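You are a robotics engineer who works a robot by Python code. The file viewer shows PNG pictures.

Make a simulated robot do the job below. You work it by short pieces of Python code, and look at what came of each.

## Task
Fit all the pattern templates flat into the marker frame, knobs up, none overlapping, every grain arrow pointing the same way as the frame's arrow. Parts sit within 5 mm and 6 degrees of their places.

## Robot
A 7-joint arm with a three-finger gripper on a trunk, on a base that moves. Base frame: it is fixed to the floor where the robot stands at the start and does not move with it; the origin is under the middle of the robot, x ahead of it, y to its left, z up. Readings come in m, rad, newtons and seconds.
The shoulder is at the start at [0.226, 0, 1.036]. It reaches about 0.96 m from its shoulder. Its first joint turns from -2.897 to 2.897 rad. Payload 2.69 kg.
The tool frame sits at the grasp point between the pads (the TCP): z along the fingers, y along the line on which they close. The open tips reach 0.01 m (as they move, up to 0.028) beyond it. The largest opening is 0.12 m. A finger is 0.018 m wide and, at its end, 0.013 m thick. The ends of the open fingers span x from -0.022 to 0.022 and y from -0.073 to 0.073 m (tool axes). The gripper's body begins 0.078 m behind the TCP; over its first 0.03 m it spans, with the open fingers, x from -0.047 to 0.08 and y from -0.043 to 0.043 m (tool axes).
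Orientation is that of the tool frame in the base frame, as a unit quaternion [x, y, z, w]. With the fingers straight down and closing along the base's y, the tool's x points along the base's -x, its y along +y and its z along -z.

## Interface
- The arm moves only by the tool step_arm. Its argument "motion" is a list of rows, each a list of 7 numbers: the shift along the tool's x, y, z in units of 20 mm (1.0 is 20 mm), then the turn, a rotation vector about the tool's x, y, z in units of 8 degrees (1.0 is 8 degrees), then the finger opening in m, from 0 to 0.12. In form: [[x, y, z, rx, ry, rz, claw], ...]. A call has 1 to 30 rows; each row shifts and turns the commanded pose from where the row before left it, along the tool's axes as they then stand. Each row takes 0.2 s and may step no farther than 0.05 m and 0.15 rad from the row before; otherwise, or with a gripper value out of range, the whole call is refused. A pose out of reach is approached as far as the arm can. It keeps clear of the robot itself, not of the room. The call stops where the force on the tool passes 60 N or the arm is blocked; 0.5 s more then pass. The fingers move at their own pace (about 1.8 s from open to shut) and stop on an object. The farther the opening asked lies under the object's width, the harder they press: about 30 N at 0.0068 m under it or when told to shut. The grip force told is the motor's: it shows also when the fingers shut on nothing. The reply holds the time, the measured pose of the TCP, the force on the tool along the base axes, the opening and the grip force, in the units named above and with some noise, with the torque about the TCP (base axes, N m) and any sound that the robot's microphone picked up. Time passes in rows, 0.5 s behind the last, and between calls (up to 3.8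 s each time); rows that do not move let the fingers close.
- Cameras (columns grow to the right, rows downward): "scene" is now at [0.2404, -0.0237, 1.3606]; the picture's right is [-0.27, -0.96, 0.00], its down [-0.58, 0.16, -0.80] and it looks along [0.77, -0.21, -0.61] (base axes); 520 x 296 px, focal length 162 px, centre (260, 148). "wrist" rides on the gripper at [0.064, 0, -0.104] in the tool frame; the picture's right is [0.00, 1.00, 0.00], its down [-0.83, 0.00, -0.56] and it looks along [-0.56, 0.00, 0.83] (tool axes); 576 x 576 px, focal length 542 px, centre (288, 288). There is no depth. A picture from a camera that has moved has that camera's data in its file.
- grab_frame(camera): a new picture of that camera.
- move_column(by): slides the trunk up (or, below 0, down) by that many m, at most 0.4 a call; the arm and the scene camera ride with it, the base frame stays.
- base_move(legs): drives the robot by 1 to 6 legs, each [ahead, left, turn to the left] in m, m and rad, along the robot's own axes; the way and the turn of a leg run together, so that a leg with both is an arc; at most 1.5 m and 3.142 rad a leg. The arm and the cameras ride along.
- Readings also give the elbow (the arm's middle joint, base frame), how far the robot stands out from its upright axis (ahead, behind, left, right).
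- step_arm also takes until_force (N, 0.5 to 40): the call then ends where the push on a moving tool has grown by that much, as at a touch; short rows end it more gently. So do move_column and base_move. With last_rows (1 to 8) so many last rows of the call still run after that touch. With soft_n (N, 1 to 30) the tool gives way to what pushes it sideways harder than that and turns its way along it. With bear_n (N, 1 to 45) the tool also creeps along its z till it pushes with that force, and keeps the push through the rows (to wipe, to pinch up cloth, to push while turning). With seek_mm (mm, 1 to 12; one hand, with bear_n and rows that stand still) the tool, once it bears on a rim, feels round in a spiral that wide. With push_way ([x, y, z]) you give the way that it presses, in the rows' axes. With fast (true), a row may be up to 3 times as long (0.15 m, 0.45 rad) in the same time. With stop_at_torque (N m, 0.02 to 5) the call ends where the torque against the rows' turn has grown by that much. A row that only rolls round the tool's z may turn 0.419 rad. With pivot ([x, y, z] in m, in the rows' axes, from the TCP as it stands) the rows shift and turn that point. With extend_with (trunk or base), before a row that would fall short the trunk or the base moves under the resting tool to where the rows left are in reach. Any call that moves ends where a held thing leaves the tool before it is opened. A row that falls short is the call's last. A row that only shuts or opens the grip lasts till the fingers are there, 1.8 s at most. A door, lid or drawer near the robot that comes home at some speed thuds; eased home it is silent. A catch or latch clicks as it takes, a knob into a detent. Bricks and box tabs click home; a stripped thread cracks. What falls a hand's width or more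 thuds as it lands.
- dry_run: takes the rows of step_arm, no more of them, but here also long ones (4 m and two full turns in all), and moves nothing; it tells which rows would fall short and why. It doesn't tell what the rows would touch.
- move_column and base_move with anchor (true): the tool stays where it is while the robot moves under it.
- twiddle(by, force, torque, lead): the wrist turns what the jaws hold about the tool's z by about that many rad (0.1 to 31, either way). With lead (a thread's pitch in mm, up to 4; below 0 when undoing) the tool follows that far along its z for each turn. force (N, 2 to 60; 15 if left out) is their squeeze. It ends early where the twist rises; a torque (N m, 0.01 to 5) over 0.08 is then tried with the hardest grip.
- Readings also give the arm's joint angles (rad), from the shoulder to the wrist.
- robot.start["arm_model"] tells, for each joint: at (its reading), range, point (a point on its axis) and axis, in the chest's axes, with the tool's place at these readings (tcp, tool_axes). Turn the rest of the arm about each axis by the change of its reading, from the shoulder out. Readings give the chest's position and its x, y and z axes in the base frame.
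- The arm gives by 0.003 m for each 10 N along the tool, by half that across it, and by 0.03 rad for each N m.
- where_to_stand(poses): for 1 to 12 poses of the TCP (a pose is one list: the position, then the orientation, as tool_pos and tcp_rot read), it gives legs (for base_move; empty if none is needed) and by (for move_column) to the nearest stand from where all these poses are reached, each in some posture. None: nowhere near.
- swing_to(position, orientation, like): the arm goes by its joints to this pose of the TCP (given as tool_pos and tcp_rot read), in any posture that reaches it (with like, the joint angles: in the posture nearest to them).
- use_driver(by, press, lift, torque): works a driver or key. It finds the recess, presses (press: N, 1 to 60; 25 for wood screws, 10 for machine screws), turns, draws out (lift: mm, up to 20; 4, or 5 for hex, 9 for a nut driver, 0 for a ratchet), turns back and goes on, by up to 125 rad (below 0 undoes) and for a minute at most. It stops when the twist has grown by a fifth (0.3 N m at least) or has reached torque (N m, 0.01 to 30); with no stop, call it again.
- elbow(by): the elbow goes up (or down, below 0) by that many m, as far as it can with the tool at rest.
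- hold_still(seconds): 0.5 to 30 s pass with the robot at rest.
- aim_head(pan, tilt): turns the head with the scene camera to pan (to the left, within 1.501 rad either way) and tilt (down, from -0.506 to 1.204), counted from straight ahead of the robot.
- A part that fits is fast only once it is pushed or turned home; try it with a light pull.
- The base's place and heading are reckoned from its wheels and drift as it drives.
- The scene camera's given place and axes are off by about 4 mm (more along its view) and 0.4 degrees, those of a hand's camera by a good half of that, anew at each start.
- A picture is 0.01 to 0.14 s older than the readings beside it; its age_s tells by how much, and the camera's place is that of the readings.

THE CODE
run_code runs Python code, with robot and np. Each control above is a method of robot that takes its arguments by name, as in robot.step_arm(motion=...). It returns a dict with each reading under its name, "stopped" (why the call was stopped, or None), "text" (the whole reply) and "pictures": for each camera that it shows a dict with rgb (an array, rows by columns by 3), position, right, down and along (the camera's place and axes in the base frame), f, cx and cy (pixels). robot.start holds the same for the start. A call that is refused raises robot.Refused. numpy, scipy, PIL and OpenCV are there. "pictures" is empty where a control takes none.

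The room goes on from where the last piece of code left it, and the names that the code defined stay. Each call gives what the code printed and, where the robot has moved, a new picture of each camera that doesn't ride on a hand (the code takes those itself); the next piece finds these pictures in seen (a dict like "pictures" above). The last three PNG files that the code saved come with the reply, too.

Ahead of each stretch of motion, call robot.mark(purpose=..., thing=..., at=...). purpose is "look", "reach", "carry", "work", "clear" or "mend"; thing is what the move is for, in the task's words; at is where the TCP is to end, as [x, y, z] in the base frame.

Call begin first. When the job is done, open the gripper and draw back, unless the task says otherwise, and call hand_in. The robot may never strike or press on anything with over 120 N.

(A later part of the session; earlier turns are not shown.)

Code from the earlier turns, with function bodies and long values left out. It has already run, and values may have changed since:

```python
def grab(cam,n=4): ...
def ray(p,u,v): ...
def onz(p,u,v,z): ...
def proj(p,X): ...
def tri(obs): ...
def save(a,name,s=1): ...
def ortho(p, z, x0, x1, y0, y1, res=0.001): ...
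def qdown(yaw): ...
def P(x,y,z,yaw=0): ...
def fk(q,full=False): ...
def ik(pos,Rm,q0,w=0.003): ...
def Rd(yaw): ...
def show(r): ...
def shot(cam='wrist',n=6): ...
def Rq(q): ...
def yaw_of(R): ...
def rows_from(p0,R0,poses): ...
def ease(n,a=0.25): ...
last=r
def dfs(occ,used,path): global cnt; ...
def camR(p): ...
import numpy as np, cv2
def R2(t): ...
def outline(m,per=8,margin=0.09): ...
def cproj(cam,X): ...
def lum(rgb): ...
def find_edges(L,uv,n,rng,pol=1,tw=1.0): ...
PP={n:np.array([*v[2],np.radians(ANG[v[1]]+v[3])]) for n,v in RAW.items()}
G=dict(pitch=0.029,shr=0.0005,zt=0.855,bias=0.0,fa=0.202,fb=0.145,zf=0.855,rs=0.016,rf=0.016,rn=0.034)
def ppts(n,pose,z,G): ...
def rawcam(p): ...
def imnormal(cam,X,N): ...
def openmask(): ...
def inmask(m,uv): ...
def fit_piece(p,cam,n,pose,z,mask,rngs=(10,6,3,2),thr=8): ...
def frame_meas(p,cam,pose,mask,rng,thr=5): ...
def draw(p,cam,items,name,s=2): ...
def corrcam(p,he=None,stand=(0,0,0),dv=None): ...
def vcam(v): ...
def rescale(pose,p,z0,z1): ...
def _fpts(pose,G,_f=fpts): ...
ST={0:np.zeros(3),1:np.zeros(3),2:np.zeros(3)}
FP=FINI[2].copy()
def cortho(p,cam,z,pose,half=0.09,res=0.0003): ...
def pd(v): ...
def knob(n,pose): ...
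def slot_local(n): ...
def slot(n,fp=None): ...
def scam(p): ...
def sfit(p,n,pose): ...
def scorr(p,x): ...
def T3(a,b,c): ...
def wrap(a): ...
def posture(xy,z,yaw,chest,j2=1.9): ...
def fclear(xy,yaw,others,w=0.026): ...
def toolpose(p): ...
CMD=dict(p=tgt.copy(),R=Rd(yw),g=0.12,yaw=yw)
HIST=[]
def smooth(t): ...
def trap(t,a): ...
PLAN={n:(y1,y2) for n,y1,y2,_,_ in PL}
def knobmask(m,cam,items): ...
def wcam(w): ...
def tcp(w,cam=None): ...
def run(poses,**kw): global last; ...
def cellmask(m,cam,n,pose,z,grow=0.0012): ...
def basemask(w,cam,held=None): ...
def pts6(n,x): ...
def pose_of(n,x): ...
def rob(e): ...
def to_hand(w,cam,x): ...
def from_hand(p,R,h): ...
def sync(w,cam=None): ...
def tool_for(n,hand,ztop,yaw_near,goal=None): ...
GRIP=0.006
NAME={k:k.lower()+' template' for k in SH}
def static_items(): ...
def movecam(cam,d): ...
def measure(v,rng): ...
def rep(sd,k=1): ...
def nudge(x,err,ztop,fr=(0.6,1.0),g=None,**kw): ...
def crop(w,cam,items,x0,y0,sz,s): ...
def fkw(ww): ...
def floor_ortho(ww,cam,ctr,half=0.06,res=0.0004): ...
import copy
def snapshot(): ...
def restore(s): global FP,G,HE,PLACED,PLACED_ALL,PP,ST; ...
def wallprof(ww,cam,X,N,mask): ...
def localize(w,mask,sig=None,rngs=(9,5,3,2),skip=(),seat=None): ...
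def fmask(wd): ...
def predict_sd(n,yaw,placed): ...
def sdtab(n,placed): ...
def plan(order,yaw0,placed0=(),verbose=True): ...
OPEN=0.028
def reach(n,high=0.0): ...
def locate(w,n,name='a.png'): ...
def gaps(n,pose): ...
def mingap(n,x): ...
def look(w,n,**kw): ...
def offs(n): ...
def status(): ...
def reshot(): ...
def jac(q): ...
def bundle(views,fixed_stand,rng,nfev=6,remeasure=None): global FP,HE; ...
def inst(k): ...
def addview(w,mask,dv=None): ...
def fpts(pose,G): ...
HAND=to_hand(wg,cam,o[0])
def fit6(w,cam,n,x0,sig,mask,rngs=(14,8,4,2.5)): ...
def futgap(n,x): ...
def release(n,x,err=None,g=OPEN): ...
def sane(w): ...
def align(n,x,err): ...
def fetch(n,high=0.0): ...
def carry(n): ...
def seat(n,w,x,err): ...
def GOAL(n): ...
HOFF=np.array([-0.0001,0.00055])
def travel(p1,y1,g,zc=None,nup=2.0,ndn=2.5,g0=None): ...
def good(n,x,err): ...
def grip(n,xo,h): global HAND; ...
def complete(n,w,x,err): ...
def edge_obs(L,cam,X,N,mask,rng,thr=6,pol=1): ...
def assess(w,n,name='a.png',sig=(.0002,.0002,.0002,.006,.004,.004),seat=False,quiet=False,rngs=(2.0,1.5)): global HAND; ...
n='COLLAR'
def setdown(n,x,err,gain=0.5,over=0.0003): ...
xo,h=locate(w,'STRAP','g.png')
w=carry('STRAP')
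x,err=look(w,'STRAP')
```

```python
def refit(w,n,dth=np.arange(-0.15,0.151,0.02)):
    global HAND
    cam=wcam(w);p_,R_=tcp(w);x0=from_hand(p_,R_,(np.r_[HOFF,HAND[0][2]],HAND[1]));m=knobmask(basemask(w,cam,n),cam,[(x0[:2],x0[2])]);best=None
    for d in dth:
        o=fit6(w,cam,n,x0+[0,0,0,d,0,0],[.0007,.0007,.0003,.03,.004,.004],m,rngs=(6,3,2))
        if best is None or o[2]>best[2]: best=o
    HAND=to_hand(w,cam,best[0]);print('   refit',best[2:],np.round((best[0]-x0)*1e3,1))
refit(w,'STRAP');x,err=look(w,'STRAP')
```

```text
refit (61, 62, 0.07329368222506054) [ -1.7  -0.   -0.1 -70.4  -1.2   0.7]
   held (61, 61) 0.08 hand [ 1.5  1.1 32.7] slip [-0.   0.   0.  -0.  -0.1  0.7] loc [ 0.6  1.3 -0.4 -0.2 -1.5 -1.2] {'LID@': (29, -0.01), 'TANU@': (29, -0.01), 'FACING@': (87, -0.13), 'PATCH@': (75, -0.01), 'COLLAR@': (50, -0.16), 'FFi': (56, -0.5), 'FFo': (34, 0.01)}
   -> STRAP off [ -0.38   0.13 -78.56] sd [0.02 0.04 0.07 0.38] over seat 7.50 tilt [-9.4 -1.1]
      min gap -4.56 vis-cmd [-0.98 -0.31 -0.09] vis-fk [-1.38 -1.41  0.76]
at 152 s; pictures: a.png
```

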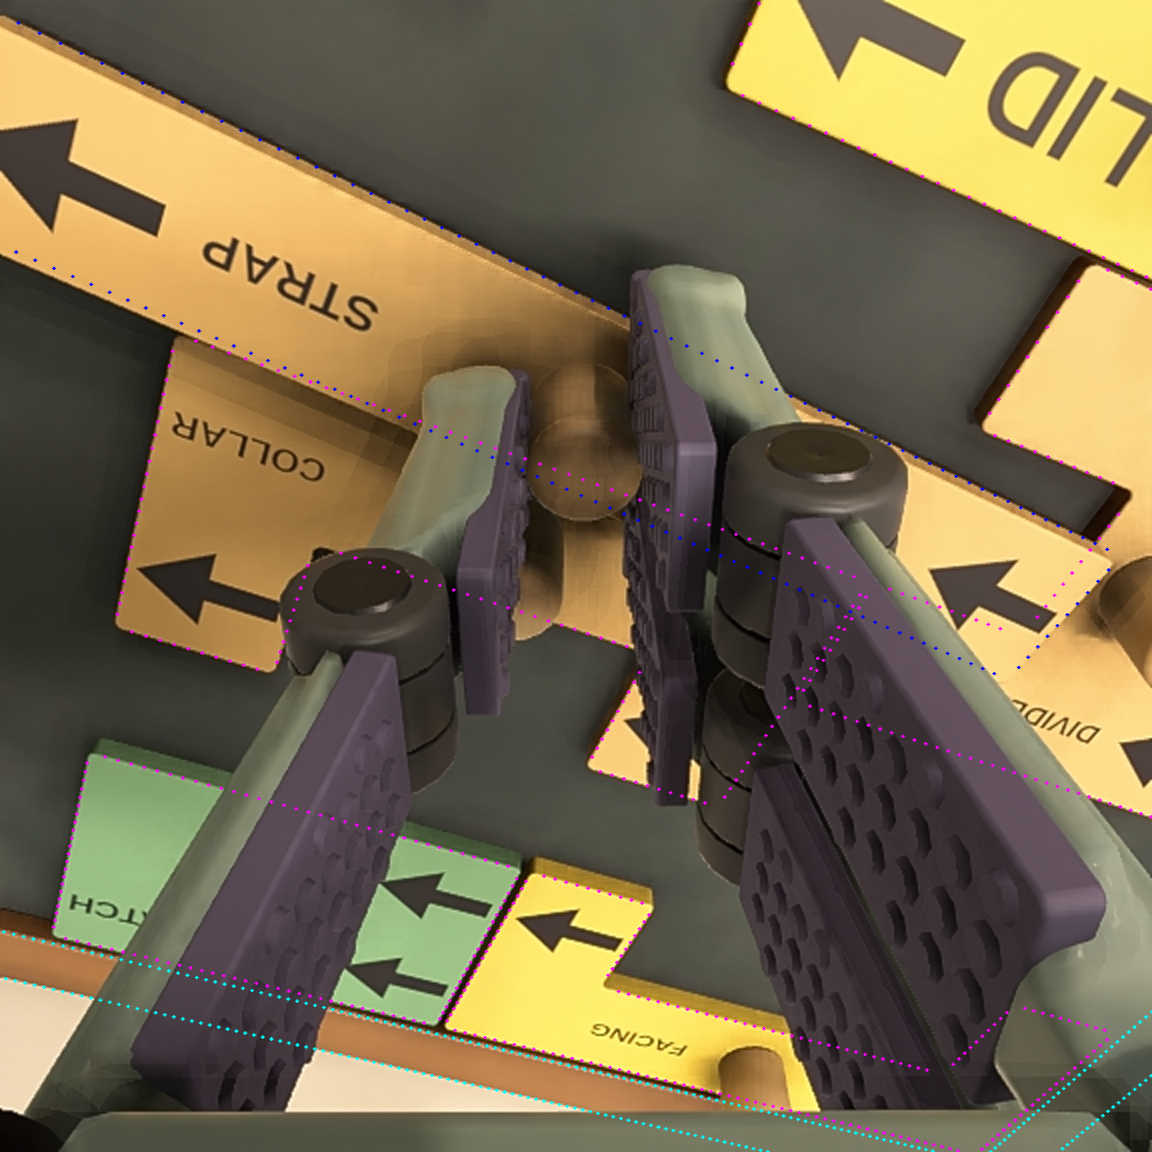

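```python
def refit(w,n,dth=np.arange(-0.12,0.121,0.004)):
    global HAND
    cam=wcam(w);p_,R_=tcp(w);x0=from_hand(p_,R_,(np.r_[0.0001,0.00055,HAND[0][2]],HAND[1]));m=knobmask(basemask(w,cam,n),cam,[(x0[:2],x0[2])]);res=[]
    for d in dth:
        o=fit6(w,cam,n,x0+[0,0,0,d,0,0],[.0003,.0002,.0002,.006,.004,.004],m,rngs=(2,1.5));res.append(o)
    res.sort(key=lambda o:-o[2]);best=res[0]
    HAND=to_hand(w,cam,best[0]);print('   refit',[(o[2],o[3],round((o[0][3]-x0[3])*1e3,1)) for o in res[:6]],np.round(HAND[0]*1e3,2))
HAND=(np.r_[HAND[0][:2],0.0325],HAND[1])
refit(w,'STRAP',np.arange(-0.03,0.031,0.003));x,err=look(w,'STRAP')
```

```text
refit [(80, 80, np.float64(-0.2)), (80, 80, np.float64(-0.1)), (80, 80, np.float64(-0.0)), (80, 80, np.float64(0.0)), (80, 80, np.float64(0.1)), (80, 80, np.float64(0.2))] [ 0.28  0.56 32.81]
   held (80, 80) 0.09 hand [ 0.3  0.5 32.9] slip [ 0.  -0.  -0.1  0.7  1.6  2.2] loc [ 0.6  1.3 -0.4 -0.2 -1.5 -1.2] {'LID@': (29, -0.01), 'TANU@': (30, -0.0), 'FACING@': (87, -0.13), 'PATCH@': (75, -0.01), 'COLLAR@': (49, -0.17), 'FFi': (56, -0.5), 'FFo': (34, 0.01)}
   -> STRAP off [  0.96   0.02 -78.03] sd [0.02 0.04 0.06 0.38] over seat 7.28 tilt [-6.6  6.6]
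      min gap -5.86 vis-cmd [-0.98 -0.31 -0.09] vis-fk [-1.38 -1.4   0.76]
at 152 s; pictures: a.png
```

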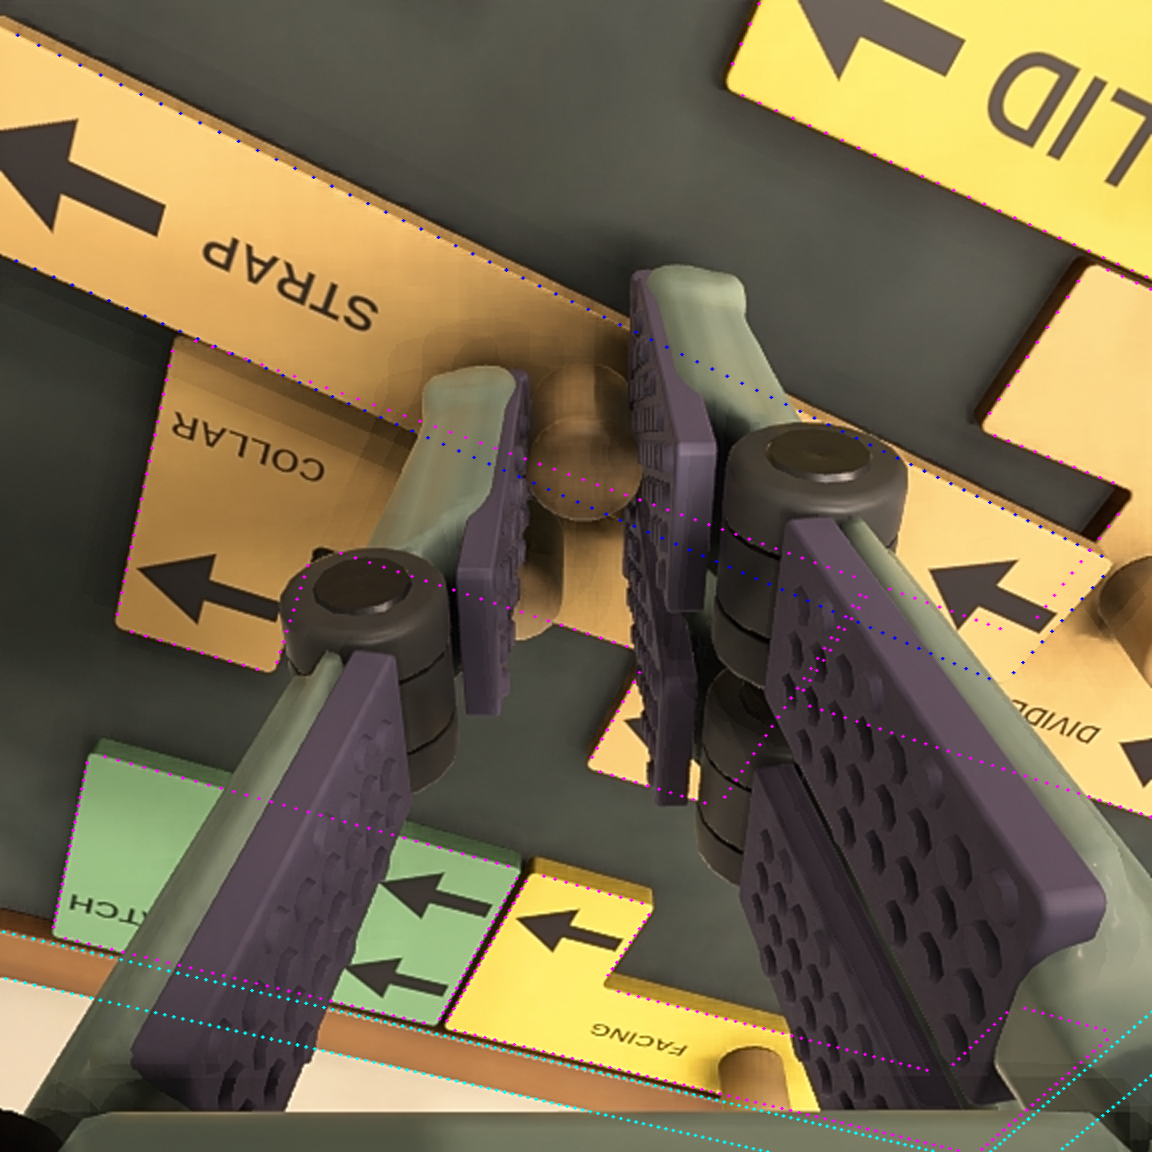

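```python
def align(n,x,err):
    e=err*[.85,.85,1];e[2]=np.sign(e[2])*max(0,abs(e[2])-0.002)
    w=nudge(x,e,min(x[2],G['zp']+0.0070),fr=(0.6,1.0)) if abs(e[2])<0.03 else run([(CMD['p']-np.r_[e[:2],0]*f,CMD['yaw']-e[2]*f,GRIP) for f in(0.6,1.0,1.0)])
    return (w,)+look(w,n)
w,x,err,ok=seat('STRAP',w,x,err);print(ok,good('STRAP',x,err))
```

```text
t 153.0 None | tcp [ 0.7259 -0.0803  0.9061] err [-1.7  -1.6   0.49] [-1.9 -1.4 -1.5] | F [-0.8, 0.2, -1.0] w 0.0135 20.9 | el [ 0.72 -0.44  1.1 ] q [ 0.33  1.72 -1.39  1.96 -1.37  1.68 -1.89] []
   held (81, 81) 0.08 hand [ 0.2  0.5 32.9] slip [ 0.   0.  -0.   0.3  0.8  0.2] loc [-0.1  0.9 -0.7 -0.1 -0.2  0.6] {'LID@': (32, 0.01), 'TANU@': (25, 0.04), 'FACING@': (95, -0.1), 'PATCH@': (70, -0.04), 'COLLAR@': (65, -0.12), 'FFi': (46, -0.5), 'FFo': (28, 0.03)}
   -> STRAP off [-0.71 -0.31  2.31] sd [0.02 0.04 0.07 0.36] over seat 7.19 tilt [-4.6  6.3]
      min gap 0.81 vis-cmd [-1.81 -0.65 -0.15] vis-fk [-1.85 -1.45  0.36]
t 153.9 None | tcp [ 0.7266 -0.0783  0.8986] err [-1.16  0.18 -0.14] [-1.4 -2.6  0.1] | F [-0.1, 0.0, 0.4] w 0.0135 21.1 | el [ 0.72 -0.43  1.09] q [ 0.33  1.71 -1.4   1.96 -1.38  1.67 -1.89] []
   held (81, 81) 0.08 hand [ 0.2  0.5 32.9] slip [ 0.   0.   0.  -0.   1.1  0. ] loc [-0.7 -0.9  0.4 -0.8  0.3 -1.5] {'LID@': (31, -0.03), 'TANU@': (22, -0.03), 'FACING@': (84, -0.1), 'PATCH@': (63, -0.04), 'COLLAR@': (80, -0.11), 'FFi': (33, -0.58), 'FFo': (14, -0.01)}
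   -> STRAP off [-0.53 -0.43  1.71] sd [0.02 0.03 0.06 0.33] over seat 0.63 tilt [-3.8  5.6]
      min gap 1.04 vis-cmd [-1.84 -0.94  0.18] vis-fk [-1.83 -1.35  0.79]
      future gap 0.78 goal-slot [-0.04 -0.23  0.91]
True True
at 154 s; pictures: scene, a.png
```

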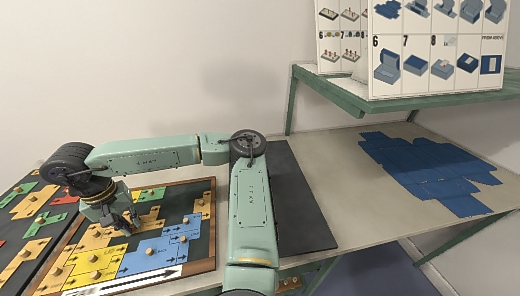

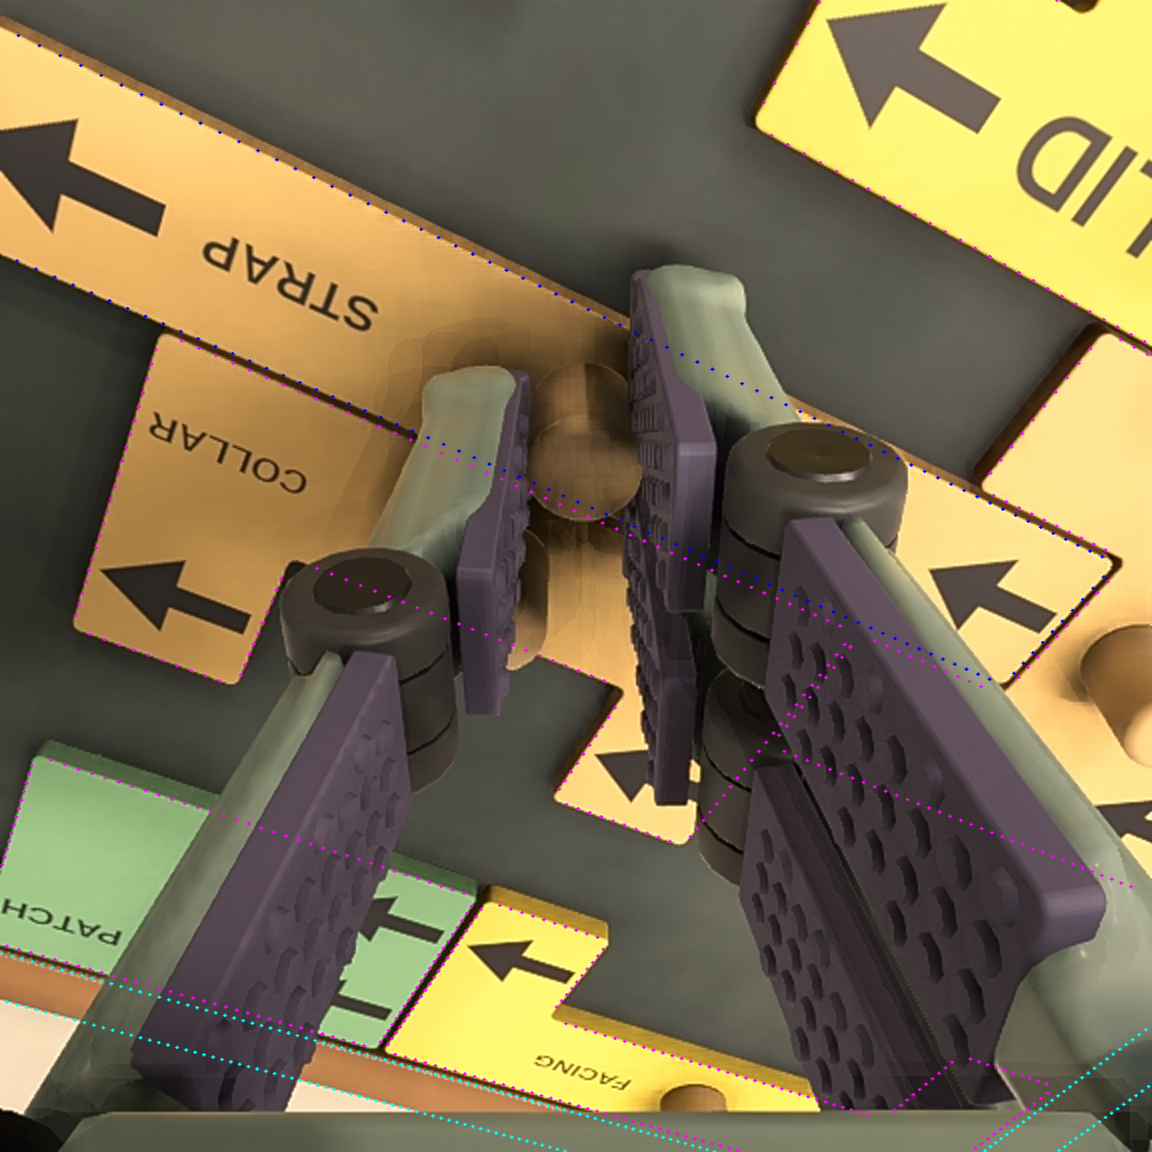

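```python
def look(w,n,**kw):
    global HAND
    h0=copy.deepcopy(HAND);cam=wcam(w);x0=from_hand(*tcp(w),HAND);m=knobmask(basemask(w,cam,n),cam,[(x0[:2],x0[2])])
    X,N=pts6(n,x0);tot=inmask(m,cproj(cam,X)).sum();o=fit6(w,cam,n,x0,(.0002,.0002,.0002,.006,.004,.004),m,rngs=(2,1.5))
    if o[2]<0.7*tot: print('   slipped?',o[2],tot);refit(w,n)
    x,err=assess(w,n,**kw);cam=movecam(wcam(w),w['dv']);w['tot']=tot
    print('      of',tot,'min gap %.2f'%(mingap(n,x)*1e3),'vis-cmd',np.round((tcp(w,cam)[0]-w['cmd']['p'])*1e3,2));return x,err
def sane(w):
    o=w['held'];return o[2]>0.85*o[3] and o[2]>0.7*w['tot'] and w['sdx'][:2].max()<0.0004 and all(abs(v[1])<0.75 for v in w['info'].values() if v[0]>8)
w=release('STRAP',x);OFFS=np.array([-0.0010,-0.0003,0.0005])
w,x,err=fetch('COVER')
```

```text
t 154.7 None | tcp [ 0.7265 -0.0784  0.8986] err [-1.26  0.11 -0.13] [-1.2 -2.7  0.1] | F [0.7, -0.6, 0.1] w 0.0274 0.0 | el [ 0.72 -0.43  1.09] q [ 0.33  1.71 -1.4   1.96 -1.38  1.67 -1.89] ['mean force: [0.15, -0.13, -0.16]']
   released: change [0.34 0.24 0.68] dv [-0.5 -1.   0.4 -0.2  0.3 -0.9] {'LID@': '31/31', 'TANU@': '25/25', 'FACING@': '87/87', 'PATCH@': '62/62', 'COLLAR@': '71/74', 'STRAP@': '73/73', 'F': '41/45'}
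   placed: FLAP(0.0 -0.7 -3) STAY(-0.1 -0.2 2) BLUET(0.2 -0.7 3) BIGBLUE(0.1 -0.8 -3) WING(0.1 0.0 2) LID(0.1 -0.2 2) CUFF(0.1 0.8 -2) TANU(-0.3 -0.8 2) FACING(0.3 0.3 -2) PATCH(0.3 -0.1 3) COLLAR(-0.2 -0.4 -0) STRAP(-0.2 -0.5 3)
t 157.5 None | tcp [0.7163 0.1687 0.9011] err [-2.57 -1.1  -0.2 ] [2.4 1.5 3. ] | F [0.0, 0.5, 0.0] w 0.0274 0.1 | el [ 0.69 -0.19  1.1 ] q [-0.39  1.74 -1.53  1.2  -1.43  1.66 -1.99] []
   locate COVER (71, 71) 0.08 vs map [-0.25  0.79  0.03 -0.11] in hand [-3.02  1.19 31.78]
t 158.3 None | tcp [0.7182 0.1694 0.9009] err [-2.24 -1.65 -0.42] [0.8 1.1 1. ] | F [0.5, 0.0, -0.2] w 0.0137 22.6 | el [ 0.69 -0.19  1.09] q [-0.39  1.74 -1.53  1.19 -1.43  1.66 -1.99] []
   gripped (77, 77) 0.07 hand [-1.05  0.4  31.51] turned -17.9 tilt [ 1.6 -0.3]
t 164.4 None | tcp [ 0.6298 -0.2698  0.9038] err [-2.94 -1.79 -0.54] [-2.2  0.1  0.3] | F [-0.7, -0.3, -0.1] w 0.0137 23.2 | el [ 0.59 -0.63  1.15] q [ 1.01  1.87 -1.28  2.52 -1.16  1.49  1.06] []
   held (78, 78) 0.11 hand [-1.   0.3 31.4] slip [ 0.   0.1  0.1 -0.3 -0.6 -1.5] loc [ 0.2  0.6 -0.4 -0.  -0.9  1.5] {'STAY@': (14, -0.1), 'BLUET@': (88, 0.04), 'BIGBLUE@': (34, -0.04), 'FRi': (2, 0.31), 'FRo': (23, 0.09), 'FNi': (20, 0.71), 'FNo': (28, -0.07)}
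   -> COVER off [-1.59 -0.92  1.43] sd [0.03 0.02 0.07 0.56] over seat 6.56 tilt [-3.7 -0.9]
      of 78 min gap -0.21 vis-cmd [-2.62 -1.28 -1.01]
at 164 s; pictures: scene, r.png, g.png, a.png
```

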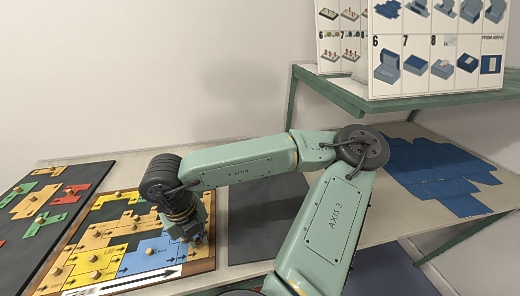

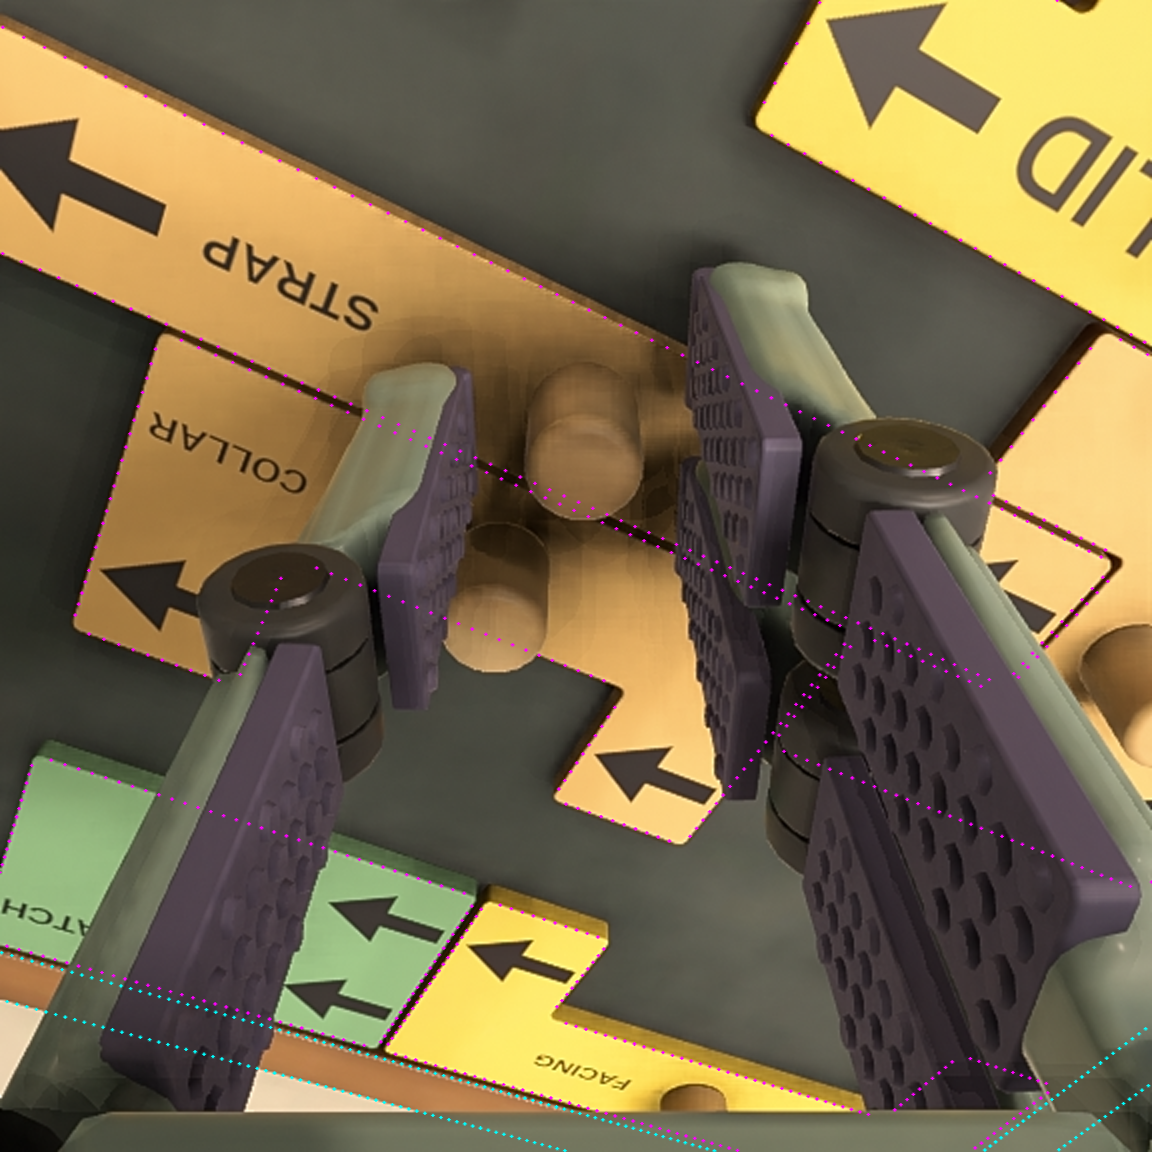

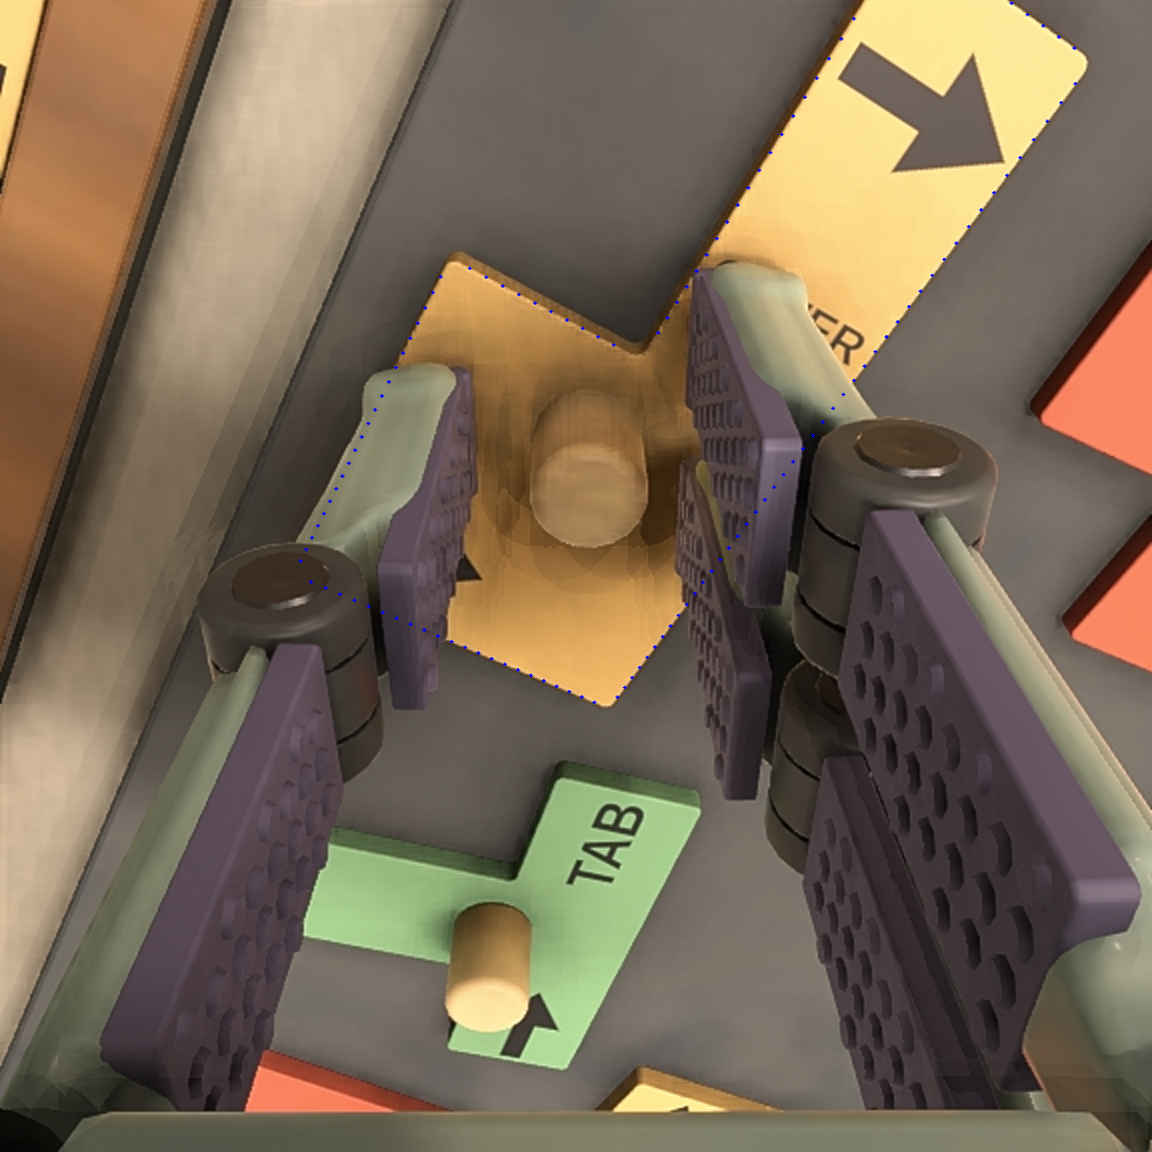

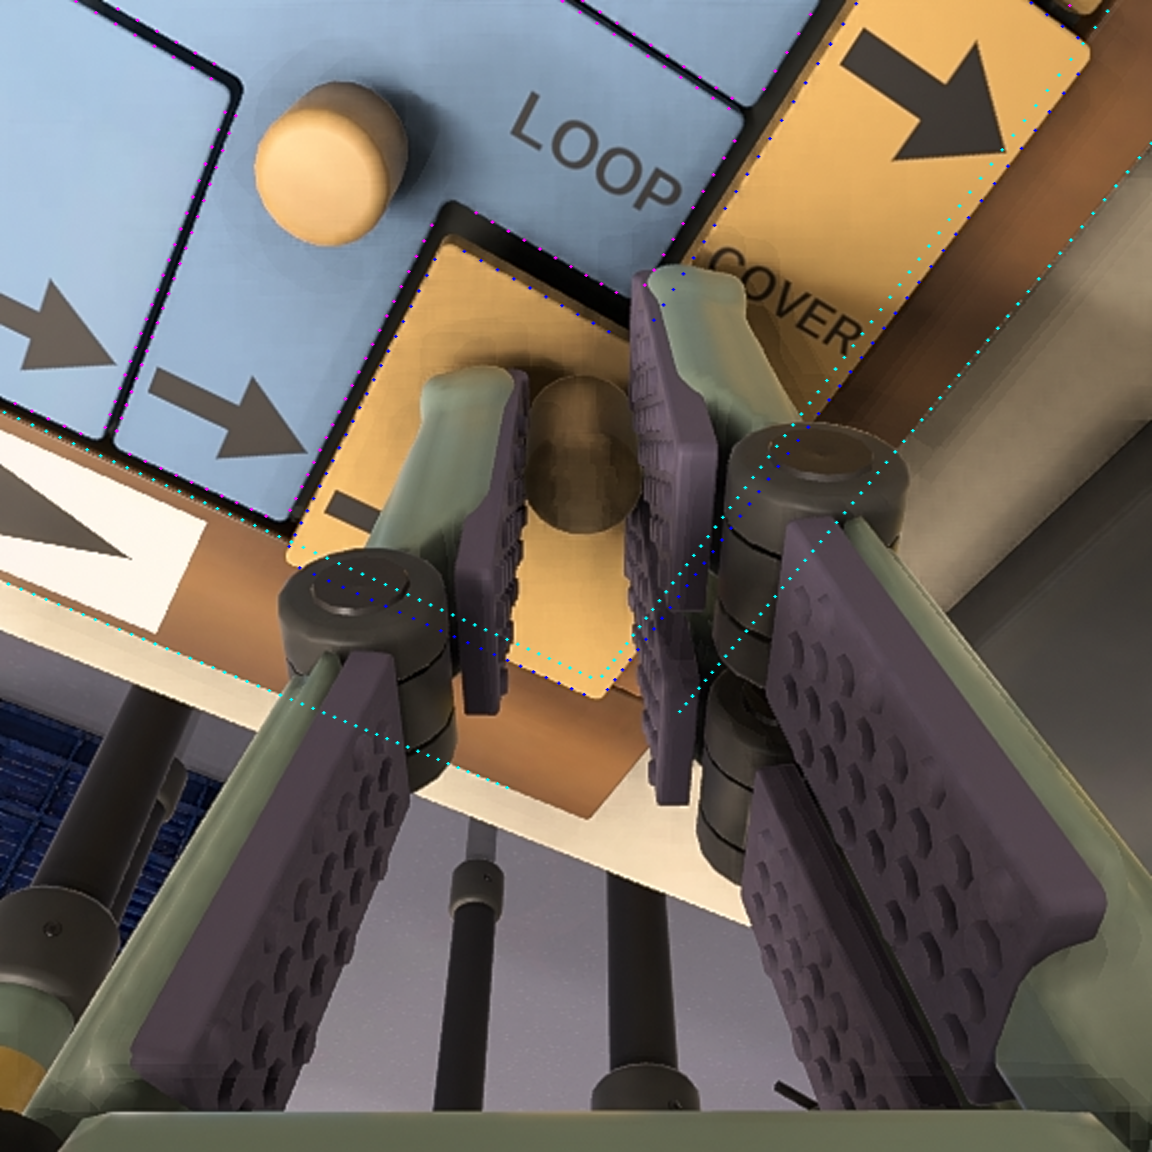

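```python
def sane(w):
    o=w['held'];return o[2]>0.85*o[3] and o[2]>0.7*w['tot'] and w['sdx'][:2].max()<0.0004 and all(abs(v[1])<(0.5 if '@' in k else 1.0) for k,v in w['info'].items() if v[0]>8)
w,x,err,ok=seat('COVER',w,x,err);print(ok,good('COVER',x,err))
```

```text
t 165.0 None | tcp [ 0.6322 -0.2677  0.9044] err [-1.87 -0.44  0.11] [-2.4 -0.9  1.1] | F [0.5, -0.8, -0.5] w 0.0137 22.7 | el [ 0.58 -0.62  1.15] q [ 1.    1.88 -1.28  2.51 -1.16  1.49  1.06] []
   held (78, 78) 0.15 hand [-1.   0.3 31.4] slip [-0.   0.  -0.  -0.3 -0.5 -0.2] loc [-0.1 -0.2 -0.3  0.1  0.3  1.7] {'STAY@': (17, -0.09), 'BLUET@': (89, 0.05), 'BIGBLUE@': (37, -0.03), 'FRi': (2, 0.13), 'FRo': (24, -0.07), 'FNi': (21, 0.53), 'FNo': (28, -0.02)}
   -> COVER off [0.44 0.47 2.26] sd [0.03 0.02 0.07 0.54] over seat 7.39 tilt [-4.2 -0.9]
      of 78 min gap 0.41 vis-cmd [-1.91 -0.69 -0.18]
t 165.4 None | tcp [ 0.6317 -0.2699  0.9025] err [-2.01 -2.31 -1.44] [-2.  -3.1  3.2] | F [-0.2, 0.2, 0.5] w 0.0137 22.6 | el [ 0.58 -0.63  1.15] q [ 1.01  1.88 -1.28  2.51 -1.16  1.49  1.06] []
   held (78, 78) 0.13 hand [-1.   0.3 31.4] slip [ 0.   0.   0.   0.2 -0.1 -0.2] loc [ 0.5  0.9  1.4  0.3  1.8 -0.5] {'STAY@': (17, -0.07), 'BLUET@': (90, 0.05), 'BIGBLUE@': (36, -0.03), 'FRi': (2, 0.28), 'FRo': (24, -0.07), 'FNi': (22, 0.57), 'FNo': (27, 0.07)}
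   -> COVER off [ 0.34 -0.54  2.  ] sd [0.03 0.02 0.07 0.54] over seat 7.21 tilt [-3.8 -1.8]
      of 78 min gap 0.35 vis-cmd [-1.67 -1.32  0.02]
t 166.3 None | tcp [ 0.6315 -0.2679  0.9043] err [-1.95 -0.75  0.53] [-2.2 -0.6  0.9] | F [0.6, -0.1, -0.4] w 0.0137 23.0 | el [ 0.58 -0.63  1.15] q [ 1.01  1.88 -1.28  2.51 -1.16  1.49  1.06] []
   held (78, 78) 0.13 hand [-1.   0.3 31.3] slip [ 0.   0.   0.   0.2  0.2 -0.3] loc [-0.5 -0.6 -0.3  0.  -0.2  1.7] {'FLAP@': (2, -0.02), 'STAY@': (15, -0.09), 'BLUET@': (89, 0.05), 'BIGBLUE@': (35, -0.03), 'FRi': (2, 0.19), 'FRo': (24, 0.06), 'FNi': (22, 0.5), 'FNo': (27, -0.07)}
   -> COVER off [-0.63 -0.26  2.04] sd [0.03 0.02 0.06 0.5 ] over seat 7.20 tilt [-4.  -1.6]
      of 78 min gap 0.57 vis-cmd [-2.36 -1.48  0.18]
not aligned
False True
at 166 s; pictures: scene, a.png
```

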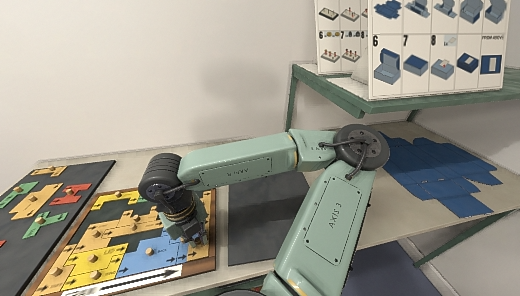

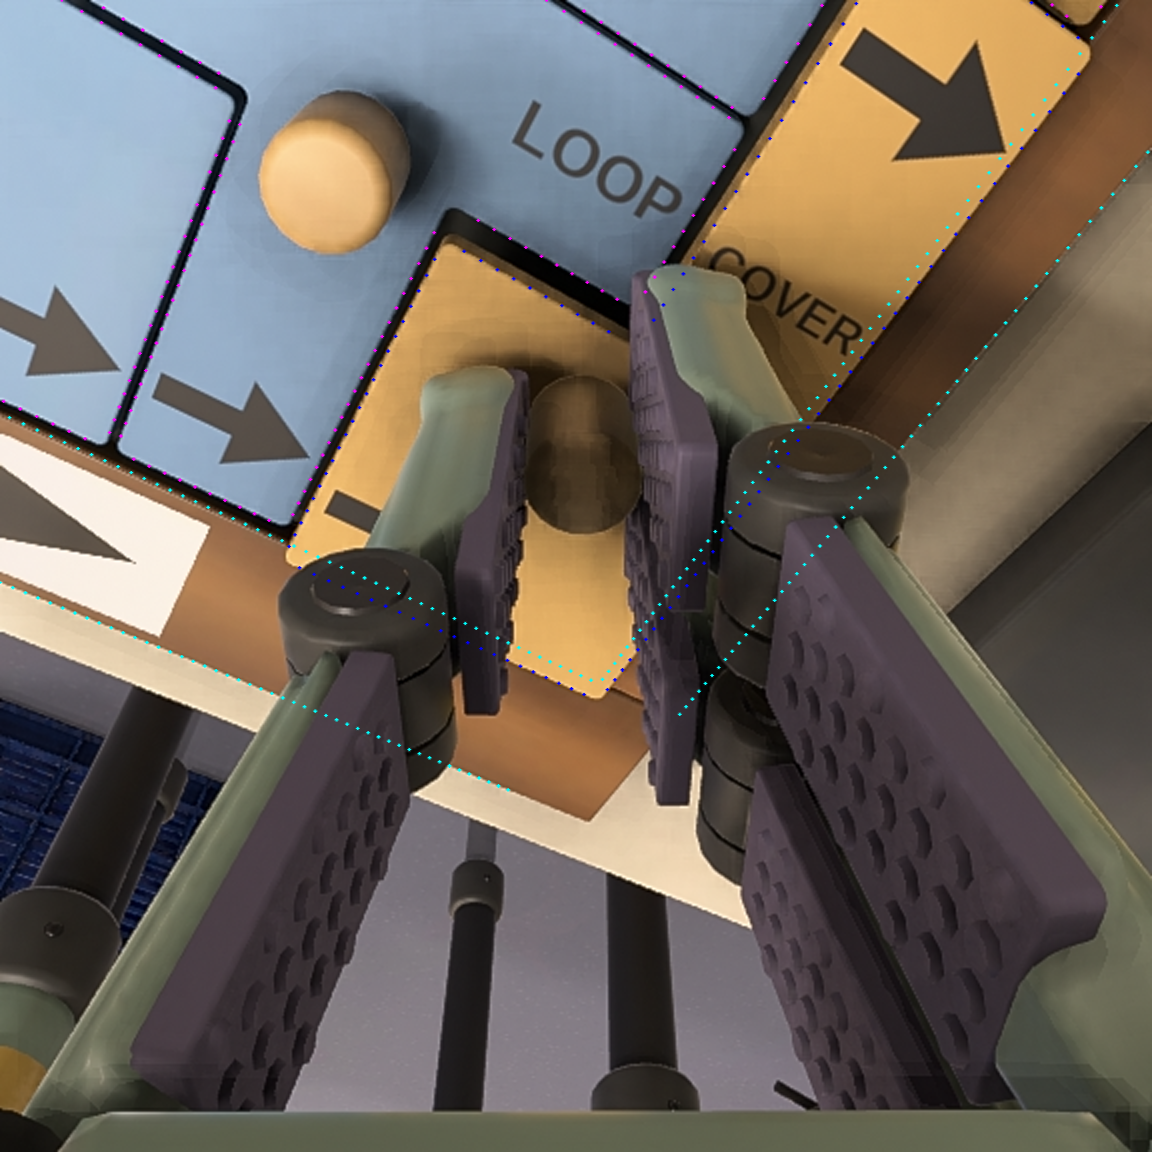

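```python
def seat(n,w,x,err):
    addview(w,w['mask'],w['dv'])
    for k in range(3):
        if not sane(w): print('NOT SANE');return w,x,err,False
        if mingap(n,x)>0.00025 and np.abs(err[:2]).max()<0.0013: break
        if k==2: print('not aligned');return w,x,err,False
        w,x,err=align(n,x,err*(1 if k==0 else 0.6))
    w,x,err=setdown(n,x,err);print('      future gap %.2f'%(futgap(n,x)*1e3),'goal-slot',np.round((GOAL(n)-slot(n))*1e3,2))
    return w,x,err,sane(w) and x[2]-G['zp']<0.0018 and last['stopped'] is None
w,x,err,ok=complete('COVER',w,x,err);print(ok)
```

```text
t 167.2 None | tcp [ 0.6311 -0.2689  0.8964] err [-2.45 -1.86 -0.39] [-2.4  2.5  1.9] | F [-0.1, -0.9, 1.8] w 0.0137 22.6 | el [ 0.59 -0.63  1.15] q [ 1.01  1.87 -1.3   2.52 -1.18  1.48  1.07] []
   held (78, 78) 0.1 hand [-1.   0.3 31.3] slip [-0.  -0.1 -0.  -0.9  2.7 -0.4] loc [ 0.4  0.2  0.5  0.3 -1.1  0.8] {'FLAP@': (3, -0.03), 'STAY@': (17, -0.1), 'BLUET@': (87, 0.05), 'BIGBLUE@': (35, -0.07), 'FRi': (33, 0.19), 'FRo': (22, 0.2), 'FNi': (28, 0.21), 'FNo': (27, -0.12)}
   -> COVER off [-0.13 -0.42  1.29] sd [0.03 0.02 0.05 0.43] over seat 0.11 tilt [-1.3  0.3]
      of 78 min gap 0.47 vis-cmd [-1.9  -1.72  0.02]
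      future gap 2.00 goal-slot [ 0.26 -0.1   2.2 ]
t 168.0 None | tcp [ 0.6311 -0.2689  0.8963] err [-2.46 -1.85 -0.49] [-2.3  2.6  1.9] | F [0.6, 0.1, -0.2] w 0.0279 0.1 | el [ 0.59 -0.63  1.15] q [ 1.01  1.87 -1.3   2.52 -1.18  1.48  1.07] ['mean force: [-0.13, -0.24, 0.59]']
   released: change [-0.08 -0.02 -0.17] dv [ 0.4  0.1  0.5  0.3 -0.5  0.2] {'STAY@': '17/17', 'BLUET@': '81/81', 'BIGBLUE@': '35/35', 'COVER@': '71/72', 'F': '93/108'}
   placed: FLAP(0.1 -0.7 -3) STAY(-0.1 -0.2 2) BLUET(0.3 -0.6 5) BIGBLUE(0.2 -0.8 -3) WING(0.1 -0.0 2) LID(0.1 -0.2 2) CUFF(0.1 0.8 -2) TANU(-0.3 -0.8 2) FACING(0.3 0.3 -2) PATCH(0.3 -0.1 4) COLLAR(-0.2 -0.4 -0) STRAP(-0.2 -0.5 3) COVER(0.1 -0.5 3)
True
at 168 s; pictures: scene, a.png, r.png
```

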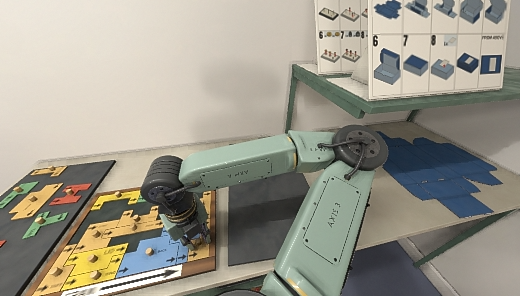

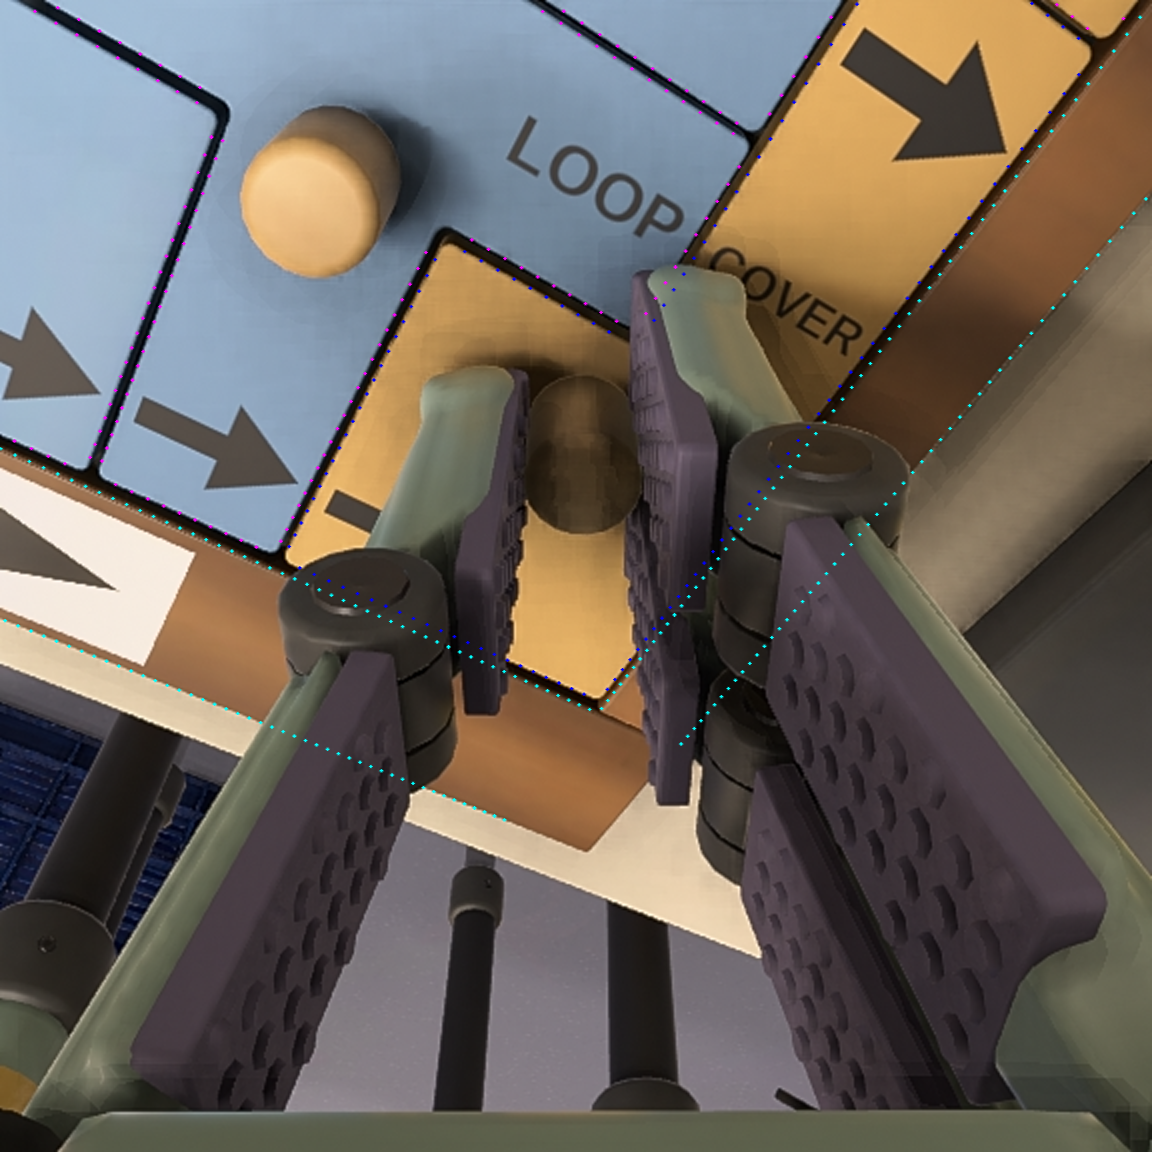

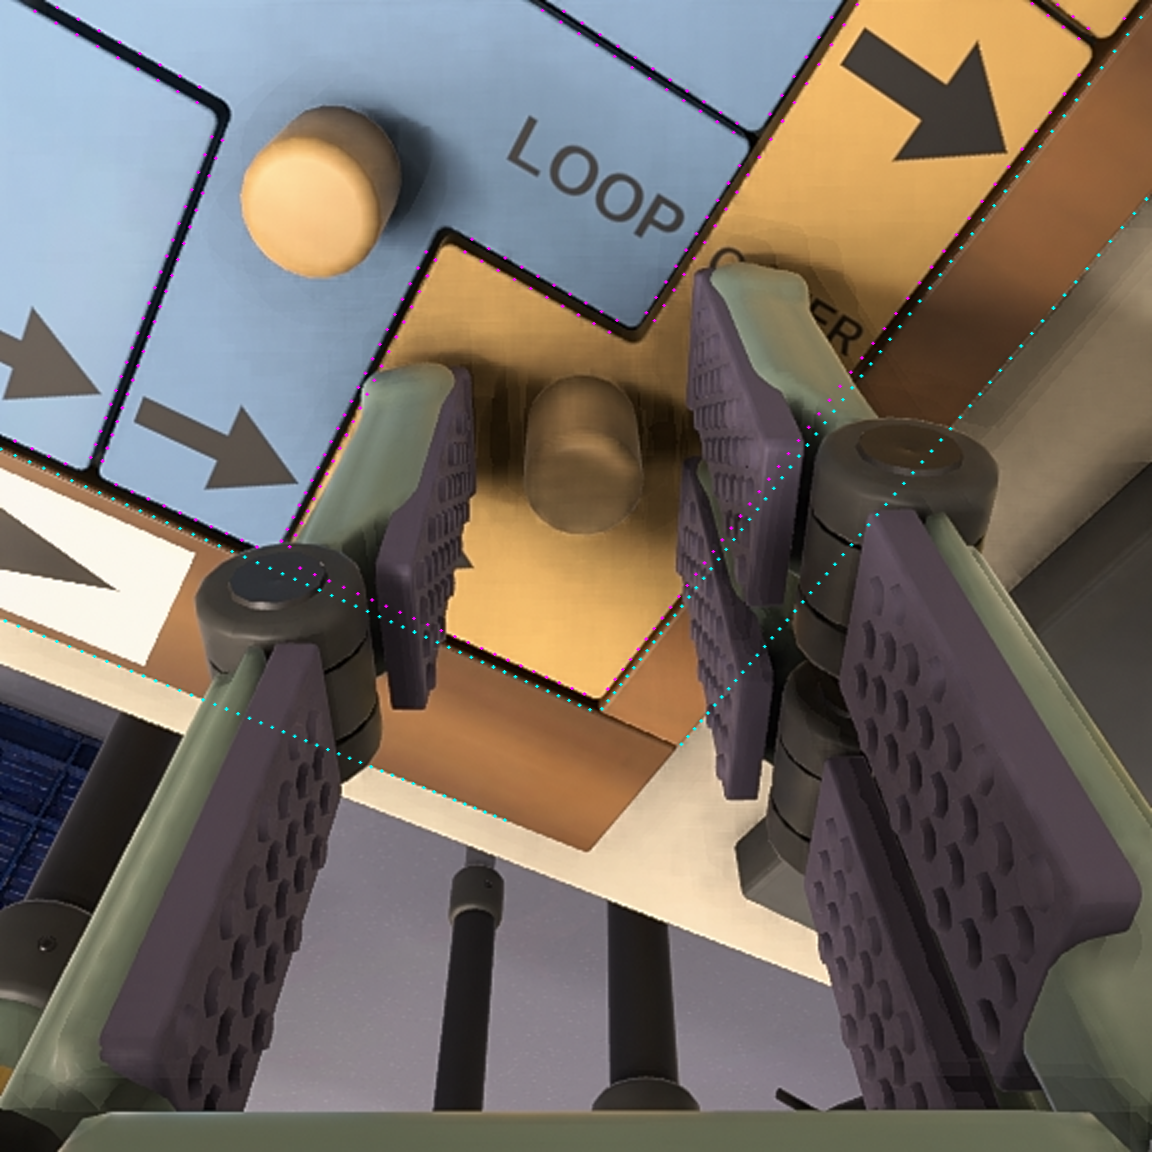

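```python
p0=CMD['p'].copy();robot.mark(purpose='clear',thing=NAME['COVER'],at=[float(p0[0]),float(p0[1]),0.955])
w=run([(np.r_[p0[:2],p0[2]+(0.955-p0[2])*f],CMD['yaw'],OPEN) for f in(0.25,0.7,1.0)])
cam,d,info=localize(w,basemask(w,wcam(w)));addview(w,basemask(w,cam),d);before=tcp(w,cam);print(info,np.round((before[0]-CMD['p'])*1e3,1))
ch0=np.array(last['chest position']);print(ch0,last['chest axes'],last['robot x, y, heading'])
a=knob('YOKE',PP['YOKE']);robot.mark(purpose='reach',thing=NAME['YOKE'],at=[float(a[0]),float(a[1]),0.901])
r=robot.base_move(legs=[[0.325-ch0[0],0.14-ch0[1],0.0]]);last=r;show(r);print(r['chest axes'])
STAND=3;ST[3]=np.zeros(3)
w=shot(n=3);w['r']={k:v for k,v in r.items() if k!='pictures'};w['stand']=3;w['cmd']=dict(CMD);HIST.append(w)
cam,d,info=localize(w,basemask(w,wcam(w)),sig=[.004,.004,.001,.002,.002,.008],rngs=(16,9,5,3,2));print(np.round(d*1e3,1),info)
draw(w,cam,[(fpts(FP,G)[0],(0,255,255))]+[(it[1][0],(255,0,255)) for it in static_items()],'a.png');0
```

```text
t 169.0 None | tcp [ 0.6324 -0.2689  0.9559] err [-1.15 -1.91  0.88] [-2.  -0.1  2.3] | F [0.5, -0.5, 0.9] w 0.0279 0.1 | el [ 0.58 -0.62  1.17] q [ 1.02  1.92 -1.13  2.44 -1.02  1.57  1.03] []
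{'STAY@': (11, -0.05), 'BLUET@': (84, 0.04), 'BIGBLUE@': (42, 0.09), 'COVER@': (85, 0.06), 'FRi': (38, 0.02), 'FRo': (5, -0.0), 'FNi': (45, 0.01), 'FNo': (37, -0.1)} [-0.9 -1.1  1. ]
[ 0.2756 -0.3547  1.0357] [[1.0, -0.0016, 0.0], [0.0016, 1.0, 0.0], [0.0, 0.0, 1.0]] [0.1496, -0.3567, -0.007]
{'stopped': None, 'time_s': 173.4, 'tool_pos': [0.6822, 0.2286, 0.9545], 'tcp_rot': [0.973, 0.231, 0.0, 0.001], 'wrist_force': [-0.6, -0.2, 0.2], 'gripper_width': 0.0279, 'grasp_force': 0.0, 'joint angles': [1.025, 1.918, -1.131, 2.442, -1.018, 1.569, 1.026], 'elbow': [0.6227, -0.1267, 1.1695], 'robot x, y, heading': [0.1972, 0.143, -0.0], 'chest position': [0.325, 0.141, 1.0347]}
[[1.0, 0.0005, -0.0001], [-0.0005, 1.0, 0.0002], [0.0001, -0.0002, 1.0]]
[ 1.9 -4.8  0.3  0.5  0.3 -2.3] {'BASE': (63, 0.01), 'CUFF@': (12, 0.1), 'FLi': (8, 2.15)}
at 173 s; pictures: scene, a.png
```

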